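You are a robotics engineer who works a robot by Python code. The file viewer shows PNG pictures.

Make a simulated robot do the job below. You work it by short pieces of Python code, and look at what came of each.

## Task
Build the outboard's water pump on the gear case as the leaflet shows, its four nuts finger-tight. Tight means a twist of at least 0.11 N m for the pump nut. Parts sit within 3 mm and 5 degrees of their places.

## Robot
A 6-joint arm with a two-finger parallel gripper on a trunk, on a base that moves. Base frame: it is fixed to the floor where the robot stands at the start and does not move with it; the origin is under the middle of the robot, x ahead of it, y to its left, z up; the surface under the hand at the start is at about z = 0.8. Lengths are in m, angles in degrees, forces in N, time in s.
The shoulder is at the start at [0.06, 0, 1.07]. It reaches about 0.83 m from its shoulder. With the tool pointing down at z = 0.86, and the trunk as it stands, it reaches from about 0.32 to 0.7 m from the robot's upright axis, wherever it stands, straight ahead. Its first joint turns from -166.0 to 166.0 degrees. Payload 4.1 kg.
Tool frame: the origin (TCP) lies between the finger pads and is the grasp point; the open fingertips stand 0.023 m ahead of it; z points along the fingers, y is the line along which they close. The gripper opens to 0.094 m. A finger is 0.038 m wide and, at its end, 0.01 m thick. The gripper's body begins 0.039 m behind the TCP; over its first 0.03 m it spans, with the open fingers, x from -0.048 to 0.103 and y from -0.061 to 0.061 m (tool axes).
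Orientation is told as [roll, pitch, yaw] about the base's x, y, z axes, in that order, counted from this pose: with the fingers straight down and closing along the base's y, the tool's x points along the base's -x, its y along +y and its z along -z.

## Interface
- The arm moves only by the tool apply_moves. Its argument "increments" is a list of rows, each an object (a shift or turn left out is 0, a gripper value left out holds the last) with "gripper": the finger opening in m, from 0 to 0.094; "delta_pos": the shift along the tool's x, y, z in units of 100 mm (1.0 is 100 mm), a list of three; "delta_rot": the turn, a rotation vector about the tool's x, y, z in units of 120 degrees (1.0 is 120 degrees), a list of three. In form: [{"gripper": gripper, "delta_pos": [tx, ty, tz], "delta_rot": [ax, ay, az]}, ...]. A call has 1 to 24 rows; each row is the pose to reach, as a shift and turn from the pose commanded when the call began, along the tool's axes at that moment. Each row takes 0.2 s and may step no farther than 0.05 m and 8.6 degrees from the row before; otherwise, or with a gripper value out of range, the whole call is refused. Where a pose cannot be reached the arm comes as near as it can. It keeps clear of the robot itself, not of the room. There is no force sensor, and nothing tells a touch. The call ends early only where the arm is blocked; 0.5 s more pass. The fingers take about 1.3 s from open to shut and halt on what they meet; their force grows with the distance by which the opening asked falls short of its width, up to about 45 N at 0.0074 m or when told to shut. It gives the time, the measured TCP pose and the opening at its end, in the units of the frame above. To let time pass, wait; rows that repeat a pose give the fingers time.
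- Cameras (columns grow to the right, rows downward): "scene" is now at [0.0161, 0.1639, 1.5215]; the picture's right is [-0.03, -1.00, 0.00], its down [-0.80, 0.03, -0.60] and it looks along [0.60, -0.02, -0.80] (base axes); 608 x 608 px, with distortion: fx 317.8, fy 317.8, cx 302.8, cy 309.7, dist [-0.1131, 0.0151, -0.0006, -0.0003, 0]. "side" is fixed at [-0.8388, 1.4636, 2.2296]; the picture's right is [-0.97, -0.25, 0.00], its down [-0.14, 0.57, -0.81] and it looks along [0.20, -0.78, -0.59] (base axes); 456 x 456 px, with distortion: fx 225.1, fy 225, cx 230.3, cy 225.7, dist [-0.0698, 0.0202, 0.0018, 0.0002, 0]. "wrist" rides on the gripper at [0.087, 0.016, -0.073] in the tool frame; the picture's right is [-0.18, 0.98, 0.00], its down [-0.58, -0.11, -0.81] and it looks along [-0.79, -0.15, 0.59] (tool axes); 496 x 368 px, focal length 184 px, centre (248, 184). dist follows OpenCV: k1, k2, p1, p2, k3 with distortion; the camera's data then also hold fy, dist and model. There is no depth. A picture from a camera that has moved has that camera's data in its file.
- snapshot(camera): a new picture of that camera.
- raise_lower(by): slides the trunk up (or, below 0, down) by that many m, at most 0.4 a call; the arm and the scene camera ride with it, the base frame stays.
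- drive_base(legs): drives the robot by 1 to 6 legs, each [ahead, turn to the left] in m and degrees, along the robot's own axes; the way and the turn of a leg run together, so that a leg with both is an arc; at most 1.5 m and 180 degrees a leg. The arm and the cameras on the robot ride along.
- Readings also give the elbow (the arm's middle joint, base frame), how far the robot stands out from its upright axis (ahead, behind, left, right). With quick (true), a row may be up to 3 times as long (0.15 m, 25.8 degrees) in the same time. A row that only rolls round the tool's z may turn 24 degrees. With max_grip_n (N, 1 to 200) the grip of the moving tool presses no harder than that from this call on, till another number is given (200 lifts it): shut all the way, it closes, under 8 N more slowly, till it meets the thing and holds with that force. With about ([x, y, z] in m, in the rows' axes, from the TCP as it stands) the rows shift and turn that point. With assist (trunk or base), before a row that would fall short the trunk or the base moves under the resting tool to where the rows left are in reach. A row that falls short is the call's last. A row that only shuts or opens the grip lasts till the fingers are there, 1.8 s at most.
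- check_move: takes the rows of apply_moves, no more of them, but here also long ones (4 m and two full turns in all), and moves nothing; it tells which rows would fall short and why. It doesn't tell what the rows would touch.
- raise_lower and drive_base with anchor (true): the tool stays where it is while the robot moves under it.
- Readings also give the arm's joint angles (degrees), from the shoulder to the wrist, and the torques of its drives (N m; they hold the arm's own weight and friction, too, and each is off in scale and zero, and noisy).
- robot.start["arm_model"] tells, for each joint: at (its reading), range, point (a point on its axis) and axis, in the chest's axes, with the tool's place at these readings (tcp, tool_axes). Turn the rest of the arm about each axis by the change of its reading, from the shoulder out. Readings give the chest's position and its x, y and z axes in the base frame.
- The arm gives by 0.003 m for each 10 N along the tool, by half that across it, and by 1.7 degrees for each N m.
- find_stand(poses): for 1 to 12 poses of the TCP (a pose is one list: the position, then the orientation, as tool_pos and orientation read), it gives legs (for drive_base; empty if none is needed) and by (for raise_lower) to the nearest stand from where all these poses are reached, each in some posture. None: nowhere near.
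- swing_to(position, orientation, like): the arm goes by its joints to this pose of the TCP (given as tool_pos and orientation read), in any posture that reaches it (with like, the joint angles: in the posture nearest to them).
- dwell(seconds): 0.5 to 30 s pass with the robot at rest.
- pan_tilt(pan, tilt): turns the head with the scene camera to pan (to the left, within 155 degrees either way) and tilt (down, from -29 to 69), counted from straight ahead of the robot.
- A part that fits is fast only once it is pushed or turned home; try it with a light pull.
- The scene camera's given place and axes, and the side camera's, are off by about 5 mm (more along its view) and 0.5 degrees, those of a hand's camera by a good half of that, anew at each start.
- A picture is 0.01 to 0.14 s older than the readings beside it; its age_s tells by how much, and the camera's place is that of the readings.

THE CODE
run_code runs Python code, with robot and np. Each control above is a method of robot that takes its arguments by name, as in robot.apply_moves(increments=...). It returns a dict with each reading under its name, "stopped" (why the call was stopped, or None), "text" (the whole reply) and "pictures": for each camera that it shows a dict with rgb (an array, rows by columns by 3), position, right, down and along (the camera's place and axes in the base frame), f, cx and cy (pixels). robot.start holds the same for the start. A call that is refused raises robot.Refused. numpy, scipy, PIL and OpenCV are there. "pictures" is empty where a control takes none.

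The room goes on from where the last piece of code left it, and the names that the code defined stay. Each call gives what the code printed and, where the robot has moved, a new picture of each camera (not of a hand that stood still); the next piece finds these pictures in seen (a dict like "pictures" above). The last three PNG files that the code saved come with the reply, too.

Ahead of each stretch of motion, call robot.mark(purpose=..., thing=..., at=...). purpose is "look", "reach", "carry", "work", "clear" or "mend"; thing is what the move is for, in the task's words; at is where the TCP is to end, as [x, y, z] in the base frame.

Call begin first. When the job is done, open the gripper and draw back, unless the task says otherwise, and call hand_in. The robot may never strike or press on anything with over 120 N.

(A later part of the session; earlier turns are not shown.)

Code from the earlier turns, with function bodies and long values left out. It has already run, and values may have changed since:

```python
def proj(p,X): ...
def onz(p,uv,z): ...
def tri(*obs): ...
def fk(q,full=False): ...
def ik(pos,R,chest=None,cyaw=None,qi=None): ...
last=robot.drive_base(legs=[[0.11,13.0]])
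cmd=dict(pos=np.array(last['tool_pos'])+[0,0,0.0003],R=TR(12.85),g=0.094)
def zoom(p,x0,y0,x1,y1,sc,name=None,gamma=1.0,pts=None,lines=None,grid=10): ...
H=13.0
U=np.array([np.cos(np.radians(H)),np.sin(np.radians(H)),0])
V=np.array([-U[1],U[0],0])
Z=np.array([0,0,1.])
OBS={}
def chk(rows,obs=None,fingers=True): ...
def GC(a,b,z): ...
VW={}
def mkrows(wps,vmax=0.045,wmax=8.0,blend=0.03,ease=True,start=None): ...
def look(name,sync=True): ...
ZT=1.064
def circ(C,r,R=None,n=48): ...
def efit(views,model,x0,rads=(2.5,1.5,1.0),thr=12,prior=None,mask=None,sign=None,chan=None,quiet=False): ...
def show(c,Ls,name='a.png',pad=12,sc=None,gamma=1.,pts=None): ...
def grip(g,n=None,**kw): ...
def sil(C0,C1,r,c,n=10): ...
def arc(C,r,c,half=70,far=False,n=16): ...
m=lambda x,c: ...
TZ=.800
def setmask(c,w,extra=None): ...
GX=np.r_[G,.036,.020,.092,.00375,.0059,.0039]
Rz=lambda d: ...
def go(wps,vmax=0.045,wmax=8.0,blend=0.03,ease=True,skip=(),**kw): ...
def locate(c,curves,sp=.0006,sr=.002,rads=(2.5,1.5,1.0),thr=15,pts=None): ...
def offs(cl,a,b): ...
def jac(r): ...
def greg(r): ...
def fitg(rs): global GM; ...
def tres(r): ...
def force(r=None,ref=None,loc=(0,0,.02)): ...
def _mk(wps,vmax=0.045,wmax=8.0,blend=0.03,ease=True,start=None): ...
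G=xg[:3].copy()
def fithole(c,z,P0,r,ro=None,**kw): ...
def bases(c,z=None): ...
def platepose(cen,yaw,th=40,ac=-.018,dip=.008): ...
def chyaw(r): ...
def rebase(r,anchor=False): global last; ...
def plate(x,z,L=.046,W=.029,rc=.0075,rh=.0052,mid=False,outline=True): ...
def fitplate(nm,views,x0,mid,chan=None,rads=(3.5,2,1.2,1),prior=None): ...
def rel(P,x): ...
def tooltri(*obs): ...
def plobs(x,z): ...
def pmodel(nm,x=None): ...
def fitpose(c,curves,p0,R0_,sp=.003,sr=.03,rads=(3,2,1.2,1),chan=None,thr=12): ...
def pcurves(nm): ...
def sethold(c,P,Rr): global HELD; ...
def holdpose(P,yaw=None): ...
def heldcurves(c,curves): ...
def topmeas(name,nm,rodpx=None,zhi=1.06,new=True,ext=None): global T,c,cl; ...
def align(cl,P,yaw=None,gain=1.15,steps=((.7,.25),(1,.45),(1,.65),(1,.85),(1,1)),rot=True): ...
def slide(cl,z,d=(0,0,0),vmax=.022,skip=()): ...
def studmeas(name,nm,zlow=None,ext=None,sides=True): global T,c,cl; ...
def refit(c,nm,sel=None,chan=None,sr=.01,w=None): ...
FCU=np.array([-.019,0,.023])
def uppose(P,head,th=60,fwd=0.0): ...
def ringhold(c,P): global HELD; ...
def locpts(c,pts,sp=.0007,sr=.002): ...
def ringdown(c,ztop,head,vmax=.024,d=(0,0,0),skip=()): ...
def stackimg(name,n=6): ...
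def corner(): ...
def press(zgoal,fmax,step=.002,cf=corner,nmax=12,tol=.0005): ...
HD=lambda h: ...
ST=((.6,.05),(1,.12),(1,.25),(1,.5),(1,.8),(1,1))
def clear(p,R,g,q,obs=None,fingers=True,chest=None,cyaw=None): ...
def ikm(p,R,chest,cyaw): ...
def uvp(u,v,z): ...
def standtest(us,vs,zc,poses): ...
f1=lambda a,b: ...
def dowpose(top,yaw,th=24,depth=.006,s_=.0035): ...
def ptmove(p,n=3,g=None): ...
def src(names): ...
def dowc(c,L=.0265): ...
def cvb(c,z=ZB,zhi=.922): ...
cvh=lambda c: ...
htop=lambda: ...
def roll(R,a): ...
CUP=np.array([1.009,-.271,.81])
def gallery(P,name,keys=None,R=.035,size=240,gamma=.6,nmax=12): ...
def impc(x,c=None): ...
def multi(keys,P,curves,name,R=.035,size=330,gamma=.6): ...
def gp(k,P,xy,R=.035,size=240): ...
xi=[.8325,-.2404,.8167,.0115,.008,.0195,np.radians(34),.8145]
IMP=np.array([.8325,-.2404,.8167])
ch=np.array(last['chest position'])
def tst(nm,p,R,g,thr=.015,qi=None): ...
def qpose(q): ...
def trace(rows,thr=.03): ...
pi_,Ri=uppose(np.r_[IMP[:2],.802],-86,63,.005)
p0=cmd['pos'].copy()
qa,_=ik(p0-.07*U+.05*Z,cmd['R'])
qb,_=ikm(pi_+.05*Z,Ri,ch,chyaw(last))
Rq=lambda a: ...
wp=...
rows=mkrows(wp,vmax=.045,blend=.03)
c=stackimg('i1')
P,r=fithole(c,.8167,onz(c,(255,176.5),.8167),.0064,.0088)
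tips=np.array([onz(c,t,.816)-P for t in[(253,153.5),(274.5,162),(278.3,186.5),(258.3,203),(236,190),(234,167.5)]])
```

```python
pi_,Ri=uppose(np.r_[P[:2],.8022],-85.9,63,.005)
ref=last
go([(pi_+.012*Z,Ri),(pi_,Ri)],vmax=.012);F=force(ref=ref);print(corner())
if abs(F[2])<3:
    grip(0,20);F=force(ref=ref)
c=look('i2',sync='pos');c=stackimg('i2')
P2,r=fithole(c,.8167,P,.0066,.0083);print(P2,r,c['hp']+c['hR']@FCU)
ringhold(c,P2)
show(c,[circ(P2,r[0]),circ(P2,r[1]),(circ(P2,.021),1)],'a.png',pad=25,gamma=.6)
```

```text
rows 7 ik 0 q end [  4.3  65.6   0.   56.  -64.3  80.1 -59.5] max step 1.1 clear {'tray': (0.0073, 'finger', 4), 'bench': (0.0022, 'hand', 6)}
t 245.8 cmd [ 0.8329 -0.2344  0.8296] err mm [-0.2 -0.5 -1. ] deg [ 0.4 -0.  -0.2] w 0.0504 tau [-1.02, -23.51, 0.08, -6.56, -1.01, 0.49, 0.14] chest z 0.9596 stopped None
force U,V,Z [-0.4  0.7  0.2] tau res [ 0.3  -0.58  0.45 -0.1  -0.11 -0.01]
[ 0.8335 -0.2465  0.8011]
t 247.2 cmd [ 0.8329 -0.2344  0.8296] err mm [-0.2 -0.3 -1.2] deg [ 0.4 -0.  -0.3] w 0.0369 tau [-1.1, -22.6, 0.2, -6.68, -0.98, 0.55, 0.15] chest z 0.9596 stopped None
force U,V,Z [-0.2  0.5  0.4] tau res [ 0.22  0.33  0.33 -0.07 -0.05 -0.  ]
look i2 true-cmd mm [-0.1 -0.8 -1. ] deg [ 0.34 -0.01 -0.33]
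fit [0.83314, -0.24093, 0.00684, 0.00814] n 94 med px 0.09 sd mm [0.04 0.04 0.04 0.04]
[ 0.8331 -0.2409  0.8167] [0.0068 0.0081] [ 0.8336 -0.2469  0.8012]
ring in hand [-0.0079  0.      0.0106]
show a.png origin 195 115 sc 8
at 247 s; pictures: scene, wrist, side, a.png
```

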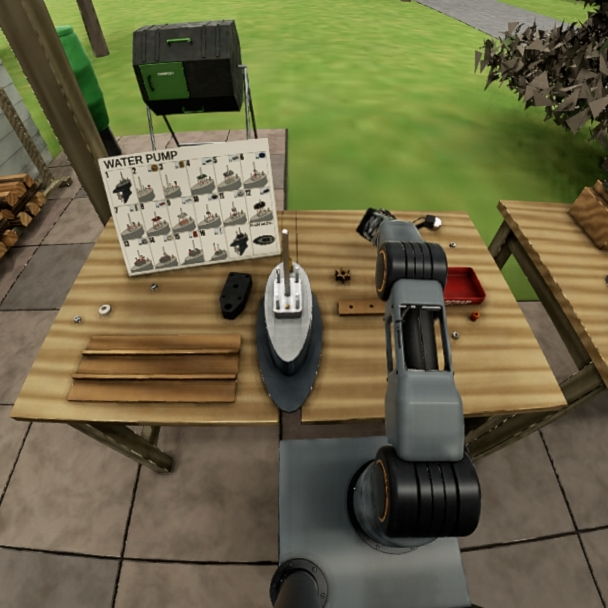

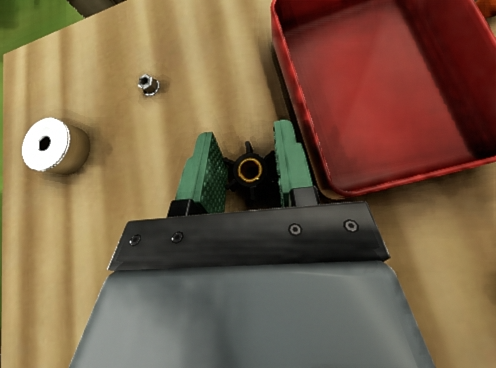

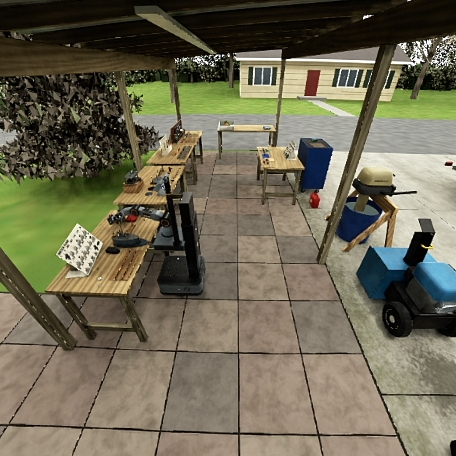

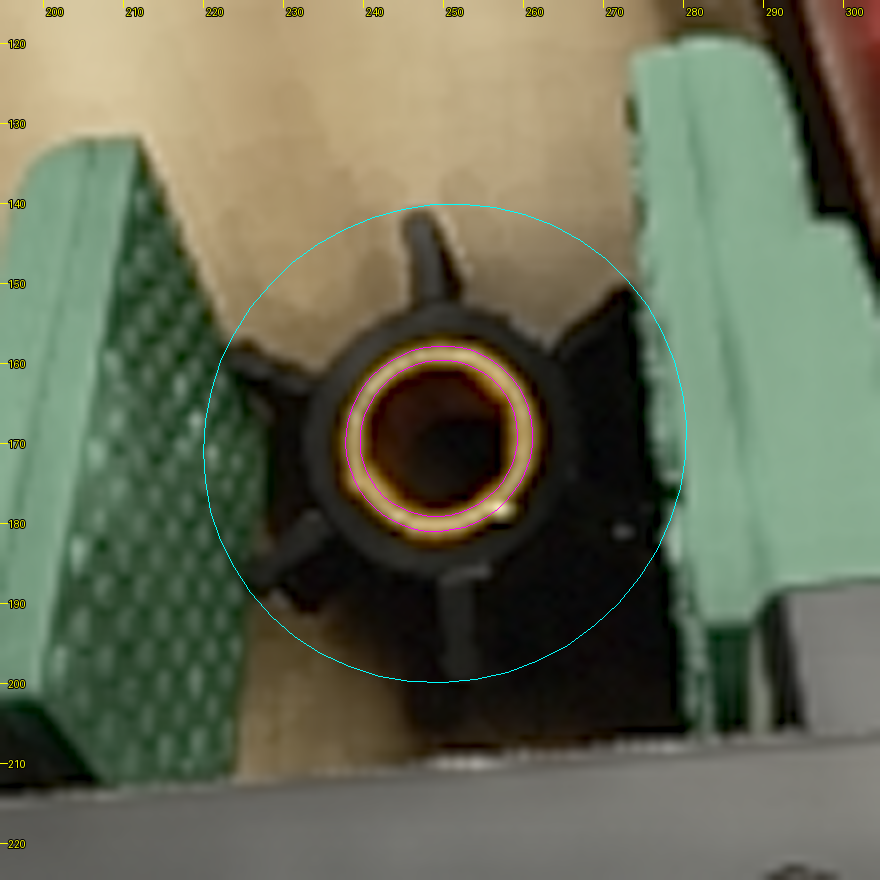

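```python
HDD=H-46;p0=cmd['pos'].copy();print(rel(P2,G))
for z in(1.087,.96,.925,.9185,.9165): tst('z%.4f'%z,*holdpose(GC(0,0,z),HDD),.0369)
wp=[(p0+.05*Z,None),holdpose(GC(.16,-.33,.99),-78),holdpose(GC(.09,-.21,1.105),-60),holdpose(GC(.02,-.06,1.108),-40),holdpose(GC(0,0,1.102),HDD),holdpose(GC(0,0,1.091),HDD)]
rows=mkrows(wp,vmax=.045,blend=.03);print(chk(rows));trace(rows)
```

```text
[ 0.1886 -0.3787]
  z1.0870      [-46.1   7.7   0.  102.8 -63.3  83.1 -70.4] 0.0 {}
  z0.9600      [-46.1  17.4   0.  113.6 -67.1  74.4 -51.5] 0.0 {'shaft': (0.0129, 'finger'), 'studs': (0.0099, 'finger')}
  z0.9250      [-46.1  21.4   0.  115.1 -68.6  72.4 -46.2] 0.0 {'shaft': (0.0103, 'cam'), 'studs': (0.0026, 'finger'), 'stack': (0.0138, 'finger')}
  z0.9185      [-46.1  22.1   0.  115.3 -68.9  72.  -45.3] 0.0 {'shaft': (0.0103, 'cam'), 'studs': (0.0016, 'rail'), 'stack': (0.0073, 'finger'), 'pins': (0.0121, 'finger')}
  z0.9165      [-46.1  22.4   0.  115.3 -69.   71.9 -45. ] 0.0 {'shaft': (0.0103, 'cam'), 'studs': (0.0007, 'rail'), 'stack': (0.0053, 'finger'), 'pins': (0.0103, 'finger')}
rows 18 ik 0 q end [-46.1   7.5   0.  102.3 -63.3  83.4 -71. ] max step 6.8 clear {'shaft': (0.0074, 'finger', 17), 'tray': (0.0292, 'rail', 0), 'bench': (0.0142, 'hand', 0)}
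True
0 [ 0.189 -0.373  0.842] [  4.4  64.2   0.   56.5 -64.2  80.4 -60.3]  {'tray': (0.0144, 'finger'), 'bench': (0.0142, 'hand')}
1 [ 0.189 -0.372  0.869] [  4.3  61.2   0.   57.3 -63.8  81.5 -62.4]  {'tray': (0.0203, 'finger')}
2 [ 0.182 -0.361  0.91 ] [  3.2  54.4   0.   62.7 -64.   81.3 -63.9]  {}
3 [ 0.173 -0.345  0.949] [  1.7  47.7   0.   67.9 -64.   81.1 -65.7]  {}
4 [ 0.163 -0.329  0.988] [  0.   41.6   0.   71.7 -63.9  81.4 -68.1]  {}
5 [ 0.149 -0.305  1.02 ] [ -2.5  35.    0.   77.1 -64.1  80.9 -69.7]  {}
6 [ 0.132 -0.277  1.048] [ -5.8  28.5   0.   82.7 -64.3  80.5 -71. ]  {}
7 [ 0.114 -0.248  1.075] [ -9.4  22.6   0.   86.7 -64.2  80.7 -72.9]  {}
8 [ 0.097 -0.219  1.102] [-13.2  17.4   0.   89.5 -64.   81.3 -75.4]  {}
9 [ 0.079 -0.186  1.117] [-18.   13.1   0.   92.8 -63.8  81.7 -76.3]  {}
10 [ 0.061 -0.147  1.118] [-23.6   9.9   0.   96.8 -63.8  81.8 -75.4]  {}
11 [ 0.042 -0.108  1.119] [-29.6   7.5   0.   99.6 -63.7  82.2 -74.7]  {}
12 [ 0.023 -0.069  1.119] [-35.7   6.    0.  101.4 -63.5  82.8 -74.1]  {'shaft': (0.0293, 'lug')}
13 [ 0.007 -0.029  1.117] [-41.6   6.    0.  101.6 -63.3  83.7 -73.3]  {}
14 [-0.001 -0.004  1.115] [-45.    6.8   0.  101.2 -63.1  84.1 -72.8]  {'shaft': (0.0254, 'finger')}
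15 [-0.004  0.004  1.11 ] [-46.1   7.2   0.  101.5 -63.2  83.9 -72. ]  {'shaft': (0.0212, 'finger')}
16 [-0.004  0.004  1.105] [-46.1   7.4   0.  102.1 -63.2  83.5 -71.3]  {'shaft': (0.0179, 'finger')}
17 [-0.004  0.004  1.103] [-46.1   7.5   0.  102.3 -63.3  83.4 -71. ]  {'shaft': (0.017, 'finger')}
at 247 s; pictures: none, as the robot has not moved
```

```python
robot.mark(purpose='carry',thing='impeller',at=[float(x) for x in holdpose(GC(0,0,.92),HDD)[0]])
go(wp,vmax=.045,blend=.03)
c=look('i3',sync=False);c=stackimg('i3')
T=offs(c,0,0);P3,r=fithole(c,T[2],T,.0068,.0081);print('in-hand shift',P3-T)
KP=[GC(0,0,ZT),GC(.092,0,.9244)]+[GC(i*.036,j*.02,.939) for i in(1,-1) for j in(1,-1)]
print(proj(c,KP))
zoom(c,200,120,310,220,9,'a.png',gamma=.7,pts=proj(c,KP),lines=[(proj(c,circ(GC(0,0,ZT),.0035)),1),(proj(c,circ(T-.0167*Z,.0063)),0)])
```

```text
rows 18 ik 0 q end [-46.1   7.5   0.  102.3 -63.3  83.4 -71. ] max step 6.8 clear {'shaft': (0.017, 'finger', 17), 'tray': (0.0144, 'finger', 0), 'bench': (0.0142, 'hand', 0)}
t 251.1 cmd [0.5615 0.0905 1.1029] err mm [0.4 3.3 1.6] deg [ 0.1 -0.2 -0.4] w 0.0368 tau [-1.45, -11.72, 0.14, -7.59, -1.04, 0.46, 0.12] chest z 0.9596 stopped None
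look i3 true-cmd mm [0.7 1.8 1.8] deg [ 0.01 -0.18 -0.46]
held point z 1.0928  off mm U 1.09 V 1.59
fit [0.56792, 0.08914, 0.0072, 0.0072] n 77 med px 0.14 sd mm [0.05 0.07 0.05 0.05]
in-hand shift [ 0.0009 -0.      0.    ]
[[257.0306 176.0853]
 [224.5338 159.066 ]
 [240.6386 187.3459]
 [256.6048 166.9558]
 [278.2372 217.222 ]
 [295.117  195.5735]]
at 251 s; pictures: scene, wrist, side, a.png
```

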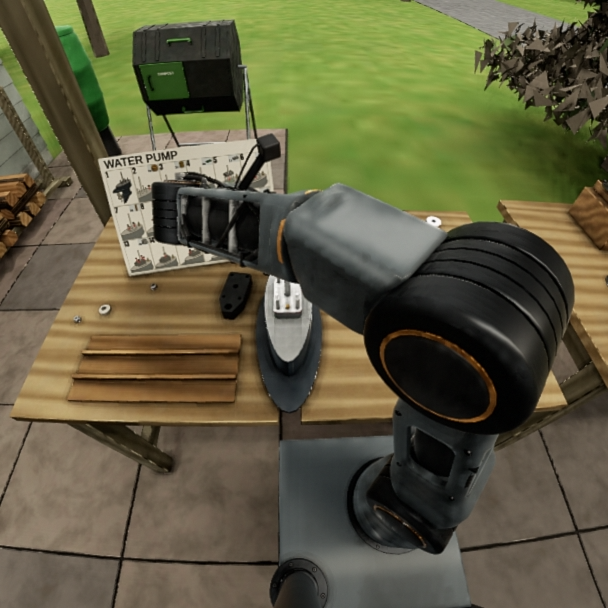

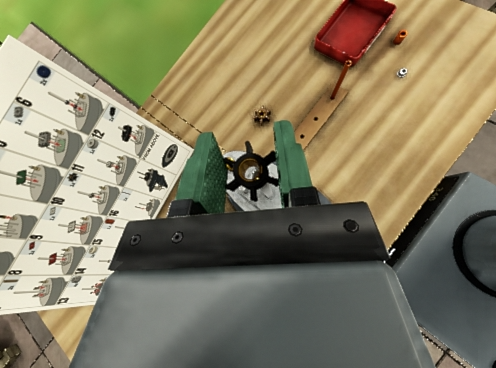

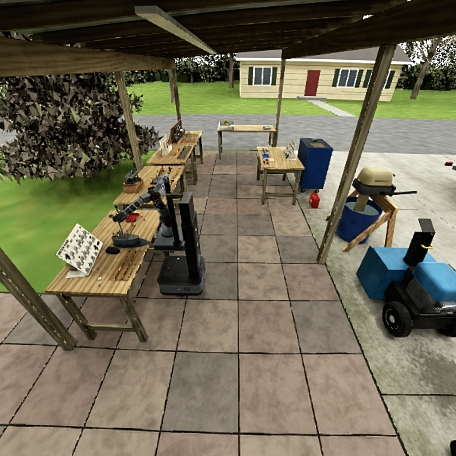

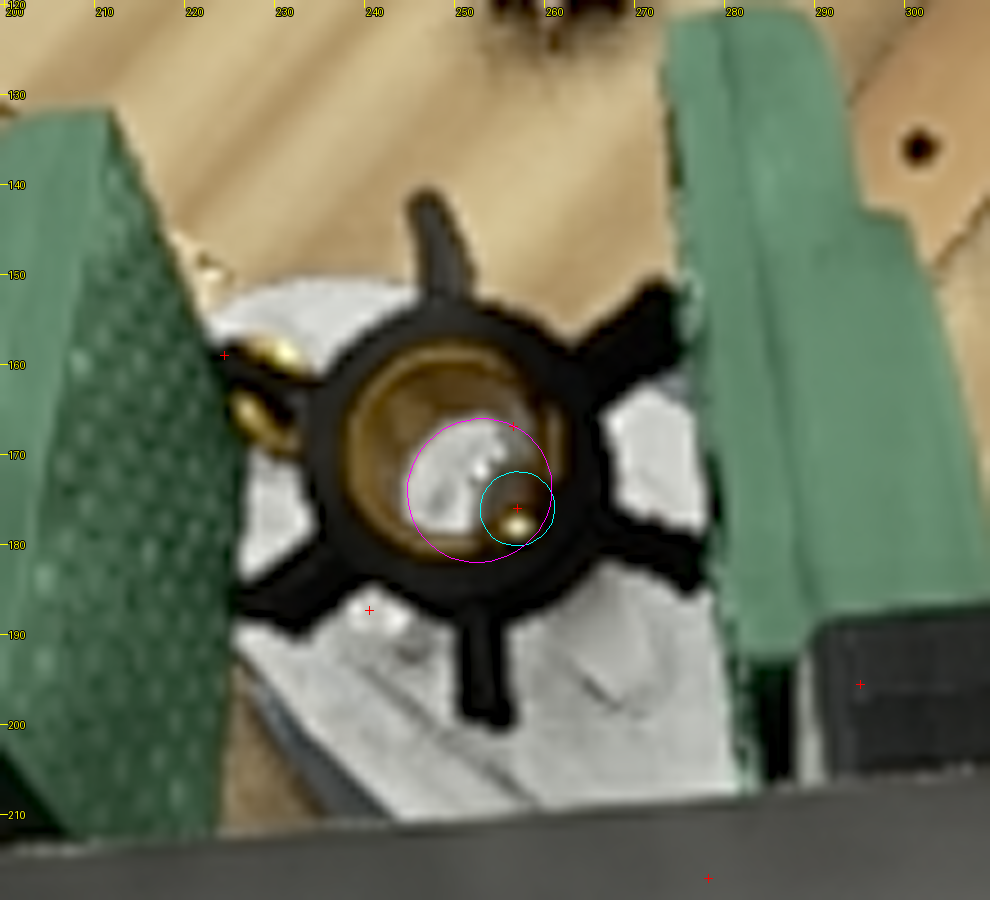

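```python
cl=locpts(c,[(GC(0,0,ZT),(257.0,176.0)),(KP[2],(241.4,187.6))]);T=offs(cl,0,0)
ref=last
align(cl,GC(0,0,1.074),rot=False,gain=1.0,steps=ST);F=force(ref=ref)
c=look('i4',sync=False);c=stackimg('i4');T=offs(c,0,0)
zoom(c,200,120,310,220,9,'a.png',gamma=.7,pts=proj(c,KP),lines=[(proj(c,circ(GC(0,0,ZT),.0035)),1),(proj(c,circ(T,.0081)),0)])
```

```text
locpts d mm [0.03 0.09 0.12] deg [ 0.06 -0.1  -0.01] res px [ 0.2  0.1 -0.5 -0.2]
held point z 1.0929  off mm U 1.17 V 1.68
t 252.7 cmd [0.5615 0.0906 1.0859] err mm [-0.5 -0.2 -1.1] deg [ 0.1  0.2 -0. ] w 0.0368 tau [-0.16, -11.44, 0.07, -6.69, -0.91, 0.5, 0.09] chest z 0.9597 stopped None
force U,V,Z [-1.8  2.4  2. ] tau res [ 1.29  0.21  0.8   0.11  0.01 -0.03]
look i4 true-cmd mm [-0.  -0.7 -0.6] deg [0.07 0.23 0.  ]
held point z 1.0734  off mm U -0.25 V -0.65
at 253 s; pictures: scene, wrist, side, a.png
```

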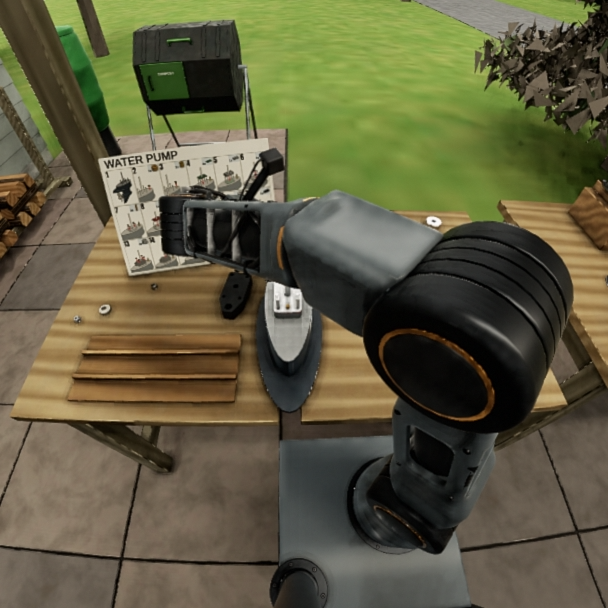

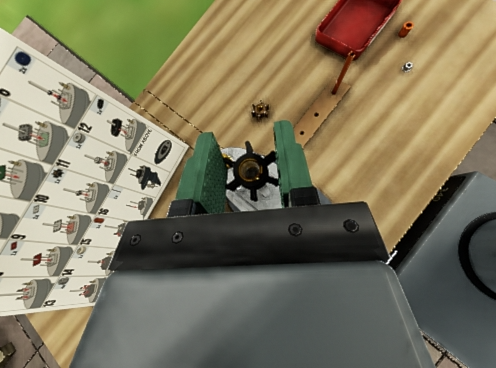

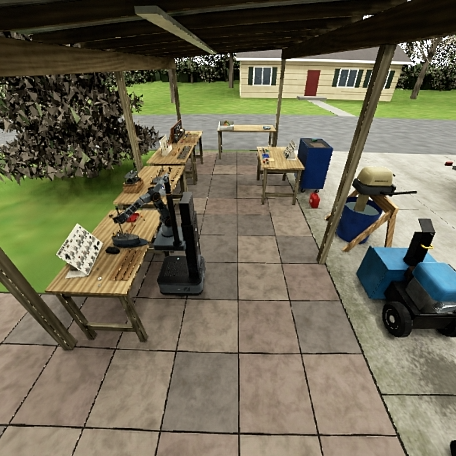

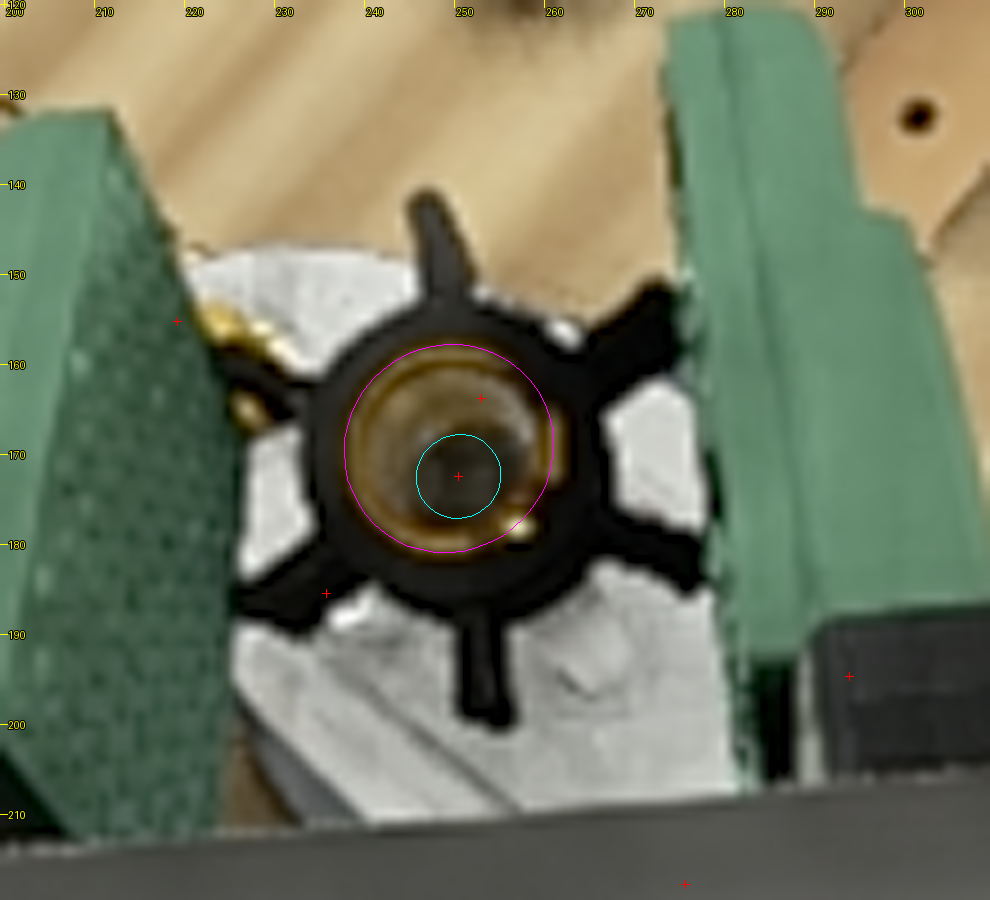

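```python
slide(c,.958,d=-.0003*U+.0006*V,vmax=.022);F=force(ref=ref)
c=look('i5',sync=False);c=stackimg('i5');T=offs(c,0,0)
P3,r=fithole(c,T[2],T,.0115);print('in-hand shift',P3-T)
zoom(c,160,90,340,230,6,'a.png',gamma=.7,pts=proj(c,KP),lines=[(proj(c,circ(T,.0115)),0)])
```

```text
rows 10 ik 0 q end [-46.1  17.5   0.  113.8 -67.2  74.3 -51.1] max step 2.9 clear {'shaft': (0.0123, 'finger', 0), 'studs': (0.0095, 'finger', 9), 'stack': (0.0468, 'finger', 9), 'pins': (0.0425, 'finger', 9)}
t 254.9 cmd [0.561  0.0904 0.9699] err mm [ 0.5  0.2 -0.5] deg [-0.2  0.2 -0.1] w 0.0368 tau [-1.05, -13.16, -0.11, -6.68, -0.9, 0.68, 0.07] chest z 0.9596 stopped None
force U,V,Z [-0.9  0.5  0.4] tau res [ 0.4   0.16 -0.14 -0.02 -0.02 -0.05]
look i5 true-cmd mm [ 0.3 -0.2 -0.2] deg [-0.08  0.24 -0.07]
held point z 0.9578  off mm U -0.27 V -0.39
fit [0.56533, 0.08692, 0.01233] n 19 med px 0.13 sd mm [0.17 0.09 0.08]
in-hand shift [-0.0008 -0.      0.    ]
at 255 s; pictures: scene, wrist, side, a.png
```

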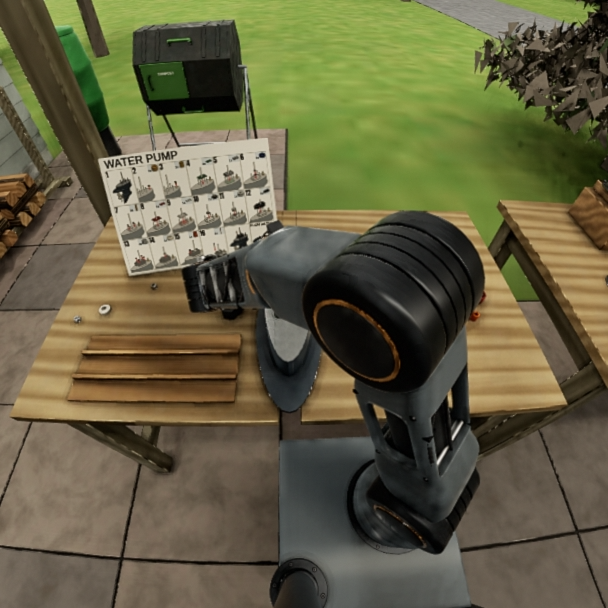

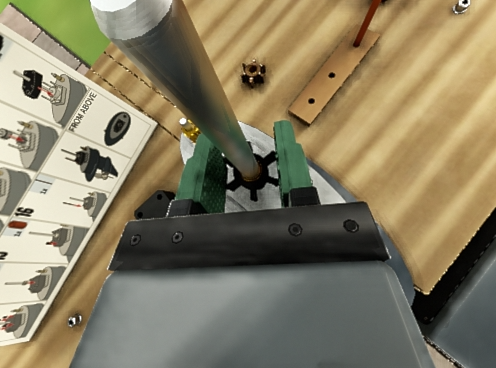

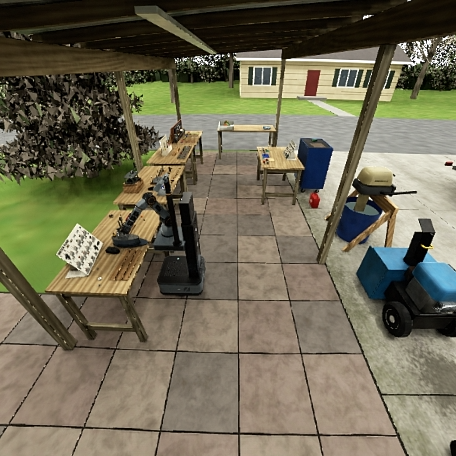

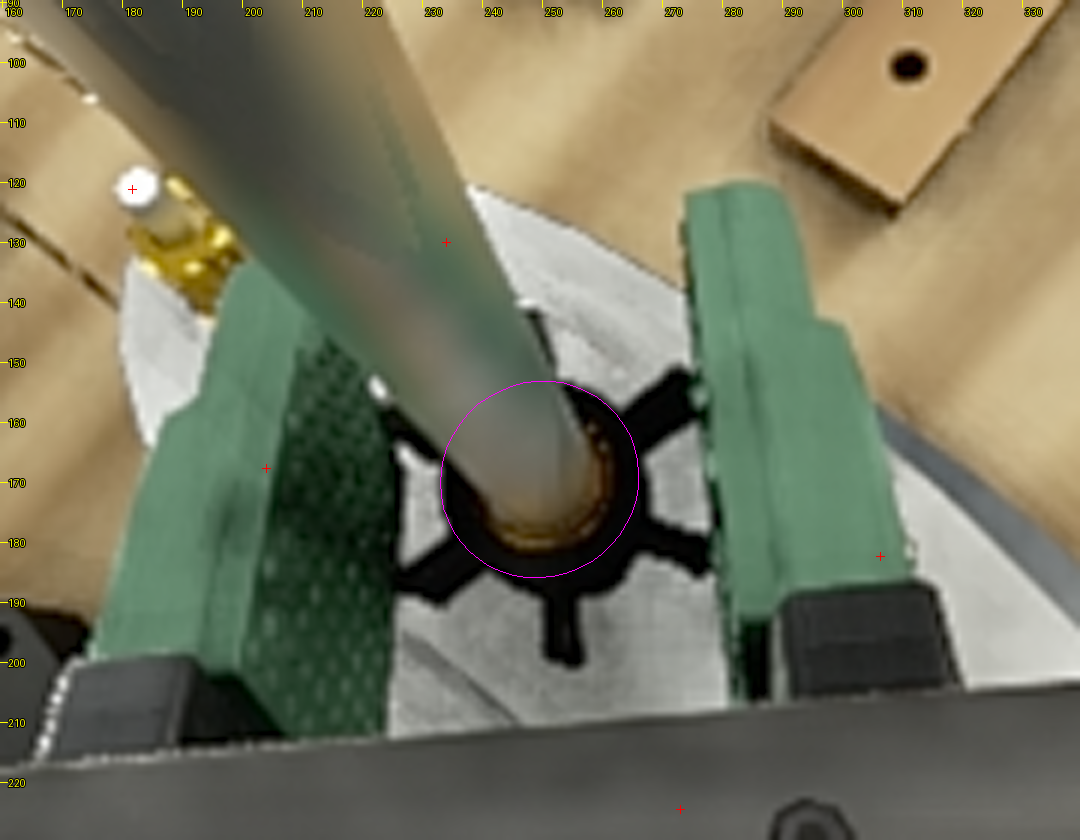

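```python
ref=last
slide(c,.936,d=.0003*V,vmax=.008);F=force(ref=ref)
if F[2]<4:
    go([(cmd['pos']-.0165*Z,None)],vmax=.007);F=force(ref=ref)
c=look('i6',sync=False);T=offs(c,0,0)
zoom(c,160,90,340,230,6,'a.png',gamma=.7,pts=proj(c,KP[1:]),lines=[(proj(c,circ(T,.0115)),0)])
```

```text
rows 7 ik 0 q end [-46.1  20.    0.  114.7 -68.1  73.  -47.8] max step 1.1 clear {'shaft': (0.0104, 'cam', 3), 'studs': (0.0035, 'finger', 2), 'deck': (0.0462, 'finger', 6), 'stack': (0.0248, 'finger', 6), 'pins': (0.0238, 'finger', 6)}
t 256.6 cmd [0.5613 0.0904 0.9479] err mm [-0.1 -0.  -1.4] deg [-0.2  0.2 -0.2] w 0.0368 tau [-1.49, -13.45, 0.0, -6.32, -0.7, 0.63, 0.08] chest z 0.9596 stopped None
force U,V,Z [ 1.  -0.7  0.4] tau res [-0.44  0.14  0.12  0.17 -0.09  0.01]
rows 7 ik 0 q end [-46.1  22.    0.  115.3 -68.8  72.1 -45.4] max step 0.9 clear {'shaft': (0.0104, 'cam', 2), 'studs': (0.0022, 'rail', 6), 'deck': (0.0297, 'finger', 6), 'stack': (0.0083, 'finger', 6), 'pins': (0.013, 'finger', 6)}
t 258.1 cmd [0.5613 0.0904 0.9314] err mm [-2.2  0.2  1.3] deg [ 0.   0.1 -0. ] w 0.0368 tau [-2.01, -12.91, -0.02, -4.95, -0.23, 0.6, 0.05] chest z 0.9597 stopped None
force U,V,Z [ 3.5 -0.8  1.9] tau res [-0.96  0.95  1.34  0.61 -0.14 -0.02]
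look i6 true-cmd mm [-1.2 -0.5  1.5] deg [-0.06  0.05 -0.02]
held point z 0.9210  off mm U -1.53 V -0.34
at 258 s; pictures: scene, wrist, side, a.png
```

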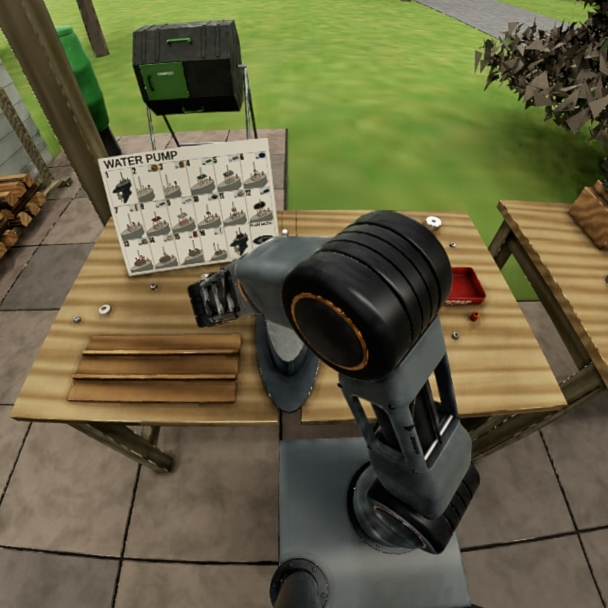

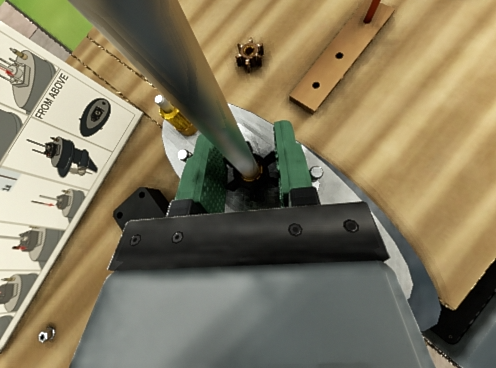

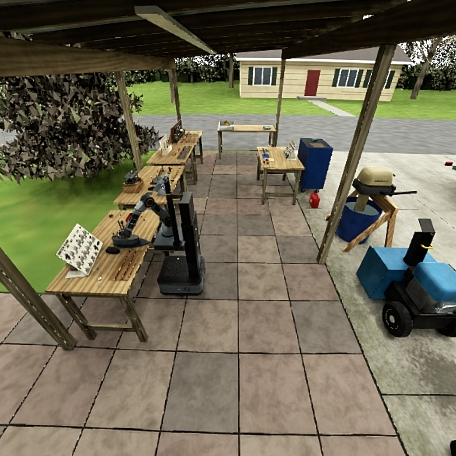

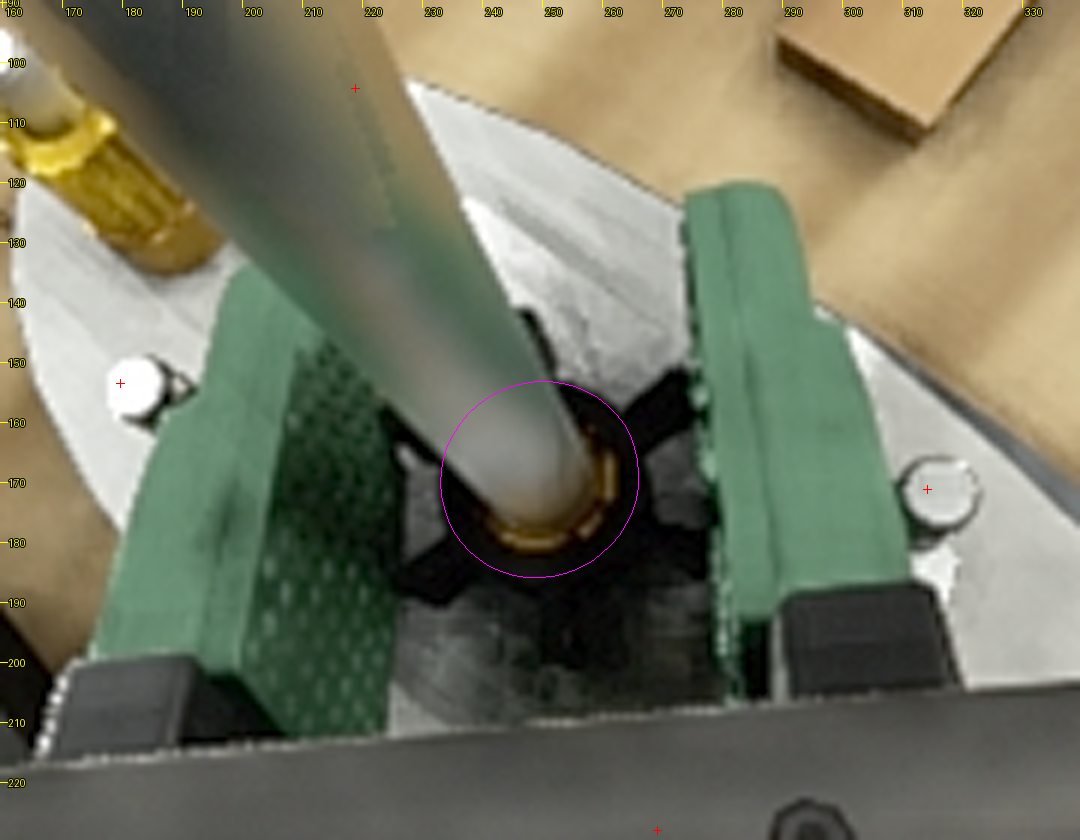

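```python
robot.mark(purpose='clear',thing='impeller',at=[float(x) for x in cmd['pos']+.05*Z])
grip(.041);F=force(ref=ref)
c=look('i7',sync=False);c=stackimg('i7')
setmask(c,.041);cl=locate(c,lambda c:sil(GC(0,0,.93),GC(0,0,1.06),GX[7],c,30)+[circ(k,.0035,n=16) for k in KP[1:]])
zoom(cl,210,130,300,220,11,'a.png',gamma=.5,lines=[(proj(cl,circ(GC(0,0,z),r)),k) for z,k in((.9124,0),(.921,1)) for r in(.0081,.0115)])
```

```text
t 259.2 cmd [0.5613 0.0904 0.9314] err mm [-0.7 -1.  -0. ] deg [-0.  -0.   0.1] w 0.0423 tau [-1.17, -14.3, -0.24, -5.8, -0.79, 0.73, 0.11] chest z 0.9596 stopped None
force U,V,Z [ 0.5 -0.   0.1] tau res [-0.12 -0.43  0.47  0.05 -0.01  0.04]
look i7 true-cmd mm [-1.  -1.   0.4] deg [ 0.   -0.04  0.03]
locate d mm [1.07 1.28 0.07] deg [0.03 0.06 0.02] n 51 med px 0.16 sd [0.21 0.07 0.31]
at 259 s; pictures: scene, wrist, side, a.png
```

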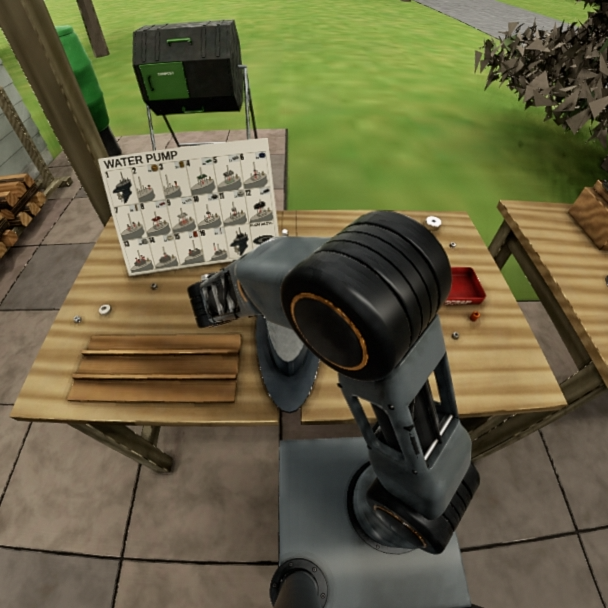

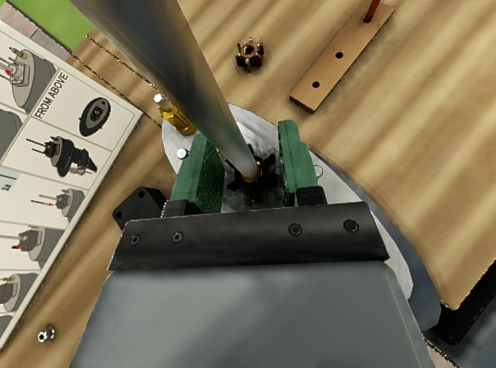

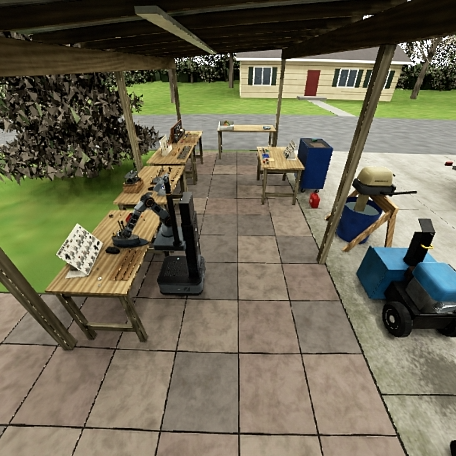

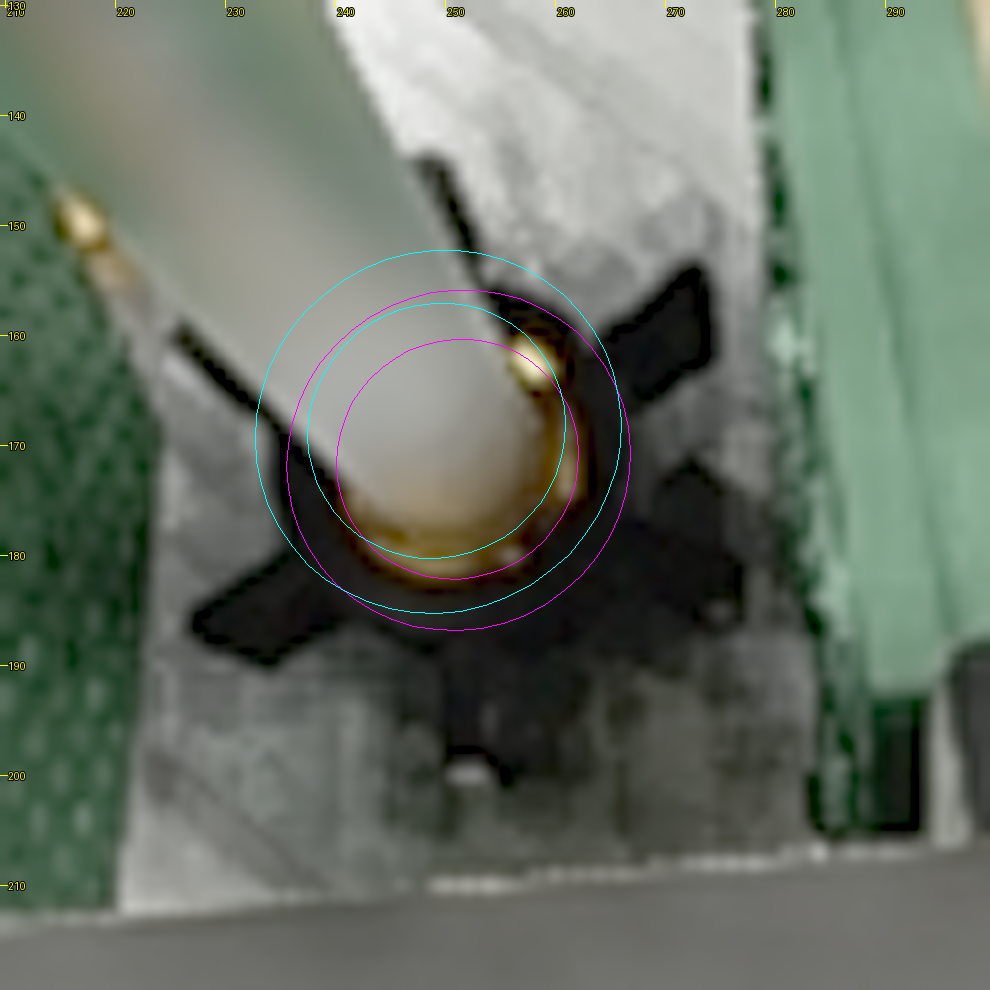

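```python
c1,c2=VW['i1']['cal'],VW['i2']['cal']
X,res=tri((c1,(82,153)),(c2,(44,143)),gp('A3',CUP,(138,158)),gp('A2',CUP,(150,152)));print(X,res)
def cupc(x,c): 
    C=np.array([x[0],x[1],x[2]]);return [circ(C,x[3],n=20),arc(C,x[4],c,80,far=True,n=24),arc(np.r_[x[:2],TZ],x[5],c,75,n=24)]
xc=efit([c1,c2],cupc,[X[0],X[1],X[2],.0062,.0245,.025],rads=(3,2,1.5,1))
multi(['i1','i2','A3'],np.r_[xc[:2],.81],lambda c:cupc(xc,c),'a.png',R=.04)
OBS['imp']=(np.vstack([circ(GC(0,0,z),r,n=24) for z in(.90,.9124) for r in(.011,.021)]),0)
for hd in(-40,-30,-22,-15,10,20):
    tst('pick %d'%hd,*uppose(np.r_[xc[:2],.811],hd,60,.002),.062)
for ph in(0,3,6,46,50,54,58,61):
    for z in(.9067,): tst('%d z%.3f'%(ph,z),*uppose(GC(0,0,z),H-ph,60,.002),.053)
```

```text
[ 1.0107 -0.2736  0.8202] [0.0005 0.0008 0.0005 0.0002]
fit [1.01935, -0.27629, 0.81399, 0.00645, 0.02519, 0.0306] n 117 med px 0.27 sd mm [0.43 0.15 0.28 0.1  0.15 0.36]
  pick -40     [  13.5   86.3    0.    12.8  -55.2   41.4 -110.9] 17.8 {'tube': (-0.0109, 'elbow'), 'bench': (0.011, 'hand')}
  pick -30     [  15.4   86.2    0.    12.8  -47.4   33.3 -123. ] 3.4 {'tube': (-0.005, 'elbow'), 'bench': (0.011, 'hand')}
  pick -22     [  17.2   78.7    0.    27.3  -46.7   21.8 -126.1] 0.0 {'bench': (0.011, 'hand')}
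  pick -15     [  18.9   75.8    0.    32.8  -35.4   14.2 -140.7] 0.0 {'bench': (0.011, 'hand')}
  pick 10      [ 25.1  81.    0.   22.8  47.5  25.8 124.2] 0.0 {'bench': (0.011, 'hand')}
  pick 20      [  27.2   86.2    0.    12.7 -128.2  -37.2  -63.5] 9.9 {'bench': (0.011, 'hand')}
  0 z0.907     [ -37.2    3.9    0.   138.7 -114.1   35.7  -39.8] 0.0 {'shaft': (0.0078, 'cam'), 'studs': (0.0025, 'finger'), 'stack': (0.011, 'finger'), 'imp': (0.0055, 'finger')}
  3 z0.907     [ -38.5    4.7    0.   137.6 -109.2   38.   -41.7] 0.0 {'shaft': (0.0078, 'cam'), 'studs': (0.0007, 'finger'), 'stack': (0.0111, 'finger'), 'imp': (0.0056, 'finger')}
  6 z0.907     [ -39.6    5.6    0.   136.5 -104.7   40.4  -43.3] 0.0 {'shaft': (0.0078, 'cam'), 'studs': (-0.0011, 'finger'), 'stack': (0.0111, 'finger'), 'imp': (0.0056, 'finger')}
  46 z0.907    [-45.9  20.8   0.  114.9 -66.4  70.7 -47.7] 0.0 {'shaft': (0.0078, 'cam'), 'studs': (-0.0044, 'finger'), 'stack': (0.011, 'finger'), 'pins': (0.0146, 'finger'), 'imp': (0.0055, 'finger')}
  50 z0.907    [-45.8  22.4   0.  112.4 -63.8  73.6 -47.4] 0.0 {'shaft': (0.0078, 'cam'), 'studs': (-0.0037, 'finger'), 'stack': (0.011, 'finger'), 'pins': (0.0137, 'finger'), 'imp': (0.0057, 'finger')}
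  54 z0.907    [-45.6  24.    0.  109.8 -61.2  76.4 -46.9] 0.0 {'shaft': (0.0078, 'cam'), 'studs': (-0.0031, 'finger'), 'stack': (0.011, 'finger'), 'pins': (0.0129, 'finger'), 'imp': (0.0055, 'finger')}
  58 z0.907    [-45.2  25.6   0.  107.2 -58.8  79.3 -46.4] 0.0 {'shaft': (0.0078, 'cam'), 'studs': (-0.0013, 'finger'), 'stack': (0.011, 'finger'), 'pins': (0.0123, 'finger'), 'imp': (0.0055, 'finger')}
  61 z0.907    [-44.9  26.8   0.  105.2 -57.   81.4 -46. ] 0.0 {'shaft': (0.0078, 'cam'), 'studs': (-0.0007, 'finger'), 'stack': (0.011, 'finger'), 'pins': (0.0118, 'finger'), 'imp': (0.0055, 'finger')}
at 259 s; pictures: a.png
```

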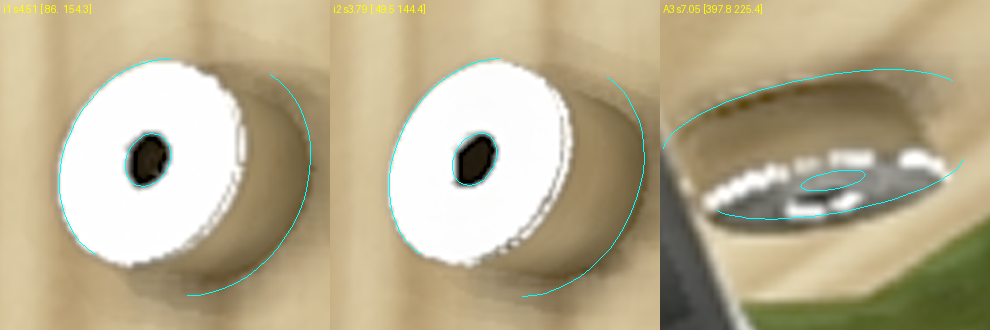

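```python
xc=efit([c1,c2],lambda x,c:cupc([x[0],x[1],.8202,x[2],x[3],x[4]],c),[X[0],X[1],.0062,.024,.0245],rads=(2,1.5,1))
xc=np.r_[xc[:2],.8202,xc[2:]]
multi(['i1','i2','A3'],np.r_[xc[:2],.81],lambda c:cupc(xc,c),'a.png',R=.04)
ob={k:OBS[k] for k in('studs','shaft','pins')};q=np.array([-45,26,0,105,-57,81,-46.])
for th,fw in((60,.002),(60,-.002),(63,0),(66,0)):
  for z in(.907,.912):
    print(th,fw,z,[(ph,[round(clear(*uppose(GC(0,0,z),H-ph,th,fw),g,q,ob)['studs'][0]*1000,1) for g in(.048,.052)]) for ph in(52,55,58,61,64)])
```

```text
fit [1.01182, -0.27364, 0.00651, 0.02389, 0.02416] n 91 med px 0.26 sd mm [0.17 0.1  0.11 0.16 0.17]
60 0.002 0.907 [(52, [-1.0, -2.8]), (55, [-0.7, -2.5]), (58, [-0.2, -1.2]), (61, [-1.8, -0.2]), (64, [-3.6, -1.8])]
60 0.002 0.912 [(52, [-0.8, -2.0]), (55, [-0.4, -0.8]), (58, [0.1, -0.2]), (61, [-1.8, 0.2]), (64, [-3.6, -1.6])]
60 -0.002 0.907 [(52, [-0.8, -1.3]), (55, [0.6, -0.8]), (58, [0.1, 0.8]), (61, [-1.8, 0.2]), (64, [-3.6, -1.6])]
60 -0.002 0.912 [(52, [0.7, -0.2]), (55, [1.9, 1.0]), (58, [0.1, 1.2]), (61, [-1.8, 0.2]), (64, [-3.6, -1.6])]
63 0 0.907 [(52, [-0.8, -1.5]), (55, [0.2, -0.8]), (58, [0.1, 0.4]), (61, [-1.8, 0.2]), (64, [-3.6, -1.6])]
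63 0 0.912 [(52, [0.7, -1.0]), (55, [1.5, 0.8]), (58, [0.1, 1.2]), (61, [-1.8, 0.2]), (64, [-3.6, -1.6])]
66 0 0.907 [(52, [-0.2, -1.3]), (55, [1.2, -0.1]), (58, [0.1, 1.2]), (61, [-1.8, 0.2]), (64, [-3.6, -1.6])]
66 0 0.912 [(52, [0.7, 0.1]), (55, [2.1, 1.0]), (58, [0.1, 1.2]), (61, [-1.8, 0.2]), (64, [-3.6, -1.6])]
at 259 s; pictures: a.png
```

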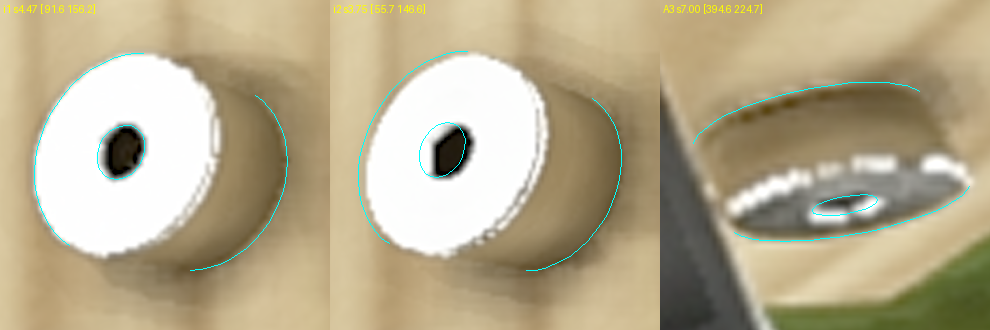

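```python
cmd['pos']=cl['hp'].copy();p0=cmd['pos'].copy()
CUP=np.array([1.0112,-.2736,.8202])
pc,Rc_=uppose(np.r_[CUP[:2],.8125],-22,63,.0005);tst('pick',pc,Rc_,.062,.03);print(rel(pc,G))
bk=-Rz(HDD)@[1,0,0]
wp=[(p0+.045*Z+.002*bk,None),(p0+.12*Z+.003*bk,None,.062),(p0+.185*Z,None),uppose(GC(.05,-.08,1.095),-30,63),uppose(GC(.2,-.27,1.01),-25,63),(pc+.075*Z+.01*bk,Rc_),(pc+.03*Z,Rc_)]
rows=mkrows(wp,vmax=.045,blend=.03);print(chk(rows));trace(rows)
```

```text
pick         [ 16.8  72.1   0.   41.3 -74.1  17.2 -97.9] 0.0 {'bench': (0.0125, 'hand')}
[ 0.3458 -0.4431]
rows 23 ik 0 q end [  16.8   69.     0.    42.1  -67.1   17.9 -105.2] max step 12.9 clear {'shaft': (0.0111, 'cam', 0), 'studs': (0.0017, 'finger', 0), 'deck': (0.0433, 'finger', 0), 'stack': (0.0219, 'finger', 0), 'pins': (0.0223, 'finger', 0), 'imp': (0.0053, 'finger', 0), 'bench': (0.0425, 'hand', 22)}
True
0 [-0.005  0.005  0.945] [-46.2  20.4   0.  114.8 -68.1  72.9 -47.4]  {'shaft': (0.0111, 'cam'), 'studs': (0.0017, 'finger'), 'stack': (0.0219, 'finger'), 'pins': (0.0223, 'finger'), 'imp': (0.0053, 'finger')}
1 [-0.005  0.006  0.974] [-46.4  17.2   0.  113.5 -66.9  74.7 -51.7]  {'shaft': (0.0149, 'finger'), 'studs': (0.0104, 'finger')}
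2 [-0.006  0.006  1.018] [-46.5  13.    0.  110.7 -65.2  77.7 -58.2]  {'shaft': (0.0253, 'rail')}
3 [-0.006  0.006  1.062] [-46.4   9.8   0.  106.8 -64.   80.7 -64.8]  {'shaft': (0.0254, 'finger')}
4 [-0.003  0.002  1.103] [-45.8   7.4   0.  102.5 -63.4  83.1 -71.1]  {'shaft': (0.0278, 'finger')}
5 [ 0.012 -0.024  1.119] [-41.6   4.9   0.  102.7 -64.6  79.6 -75.4]  {}
6 [ 0.035 -0.061  1.121] [-35.2   3.    0.  104.8 -66.4  72.5 -78.5]  {'shaft': (0.0297, 'lug')}
7 [ 0.06  -0.095  1.112] [-28.8   3.1   0.  106.1 -68.4  65.4 -80. ]  {}
8 [ 0.085 -0.128  1.097] [-22.6   4.9   0.  106.6 -70.7  58.5 -80.2]  {}
9 [ 0.111 -0.161  1.083] [-16.7   7.5   0.  106.  -73.3  51.9 -80.2]  {}
10 [ 0.136 -0.193  1.068] [-11.2  10.8   0.  104.4 -76.   45.8 -80.1]  {}
11 [ 0.162 -0.226  1.054] [ -6.   14.9   0.  101.7 -78.7  40.3 -80. ]  {}
12 [ 0.187 -0.258  1.038] [ -1.4  19.5   0.   97.9 -81.2  35.3 -79.9]  {}
13 [ 0.213 -0.289  1.019] [  2.5  24.9   0.   93.4 -83.9  31.3 -79.2]  {}
14 [ 0.238 -0.318  0.998] [  5.9  30.9   0.   87.8 -85.9  27.9 -79.1]  {}
15 [ 0.263 -0.347  0.978] [  8.9  37.4   0.   80.9 -86.3  24.8 -80.5]  {}
16 [ 0.288 -0.377  0.957] [ 11.6  44.4   0.   72.5 -84.1  22.  -84.6]  {}
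17 [ 0.313 -0.406  0.936] [ 14.1  52.4   0.   61.8 -77.3  19.8 -93.2]  {}
18 [ 0.336 -0.433  0.912] [  16.1   61.5    0.    49.1  -66.1   18.7 -106.1]  {}
19 [ 0.343 -0.44   0.89 ] [  16.6   65.9    0.    44.6  -65.7   18.3 -106.7]  {}
20 [ 0.345 -0.442  0.877] [  16.7   67.9    0.    43.   -66.7   18.1 -105.7]  {}
21 [ 0.346 -0.443  0.872] [  16.8   68.7    0.    42.3  -67.    18.  -105.3]  {}
22 [ 0.346 -0.443  0.87 ] [  16.8   69.     0.    42.1  -67.1   17.9 -105.2]  {}
at 259 s; pictures: none, as the robot has not moved
```

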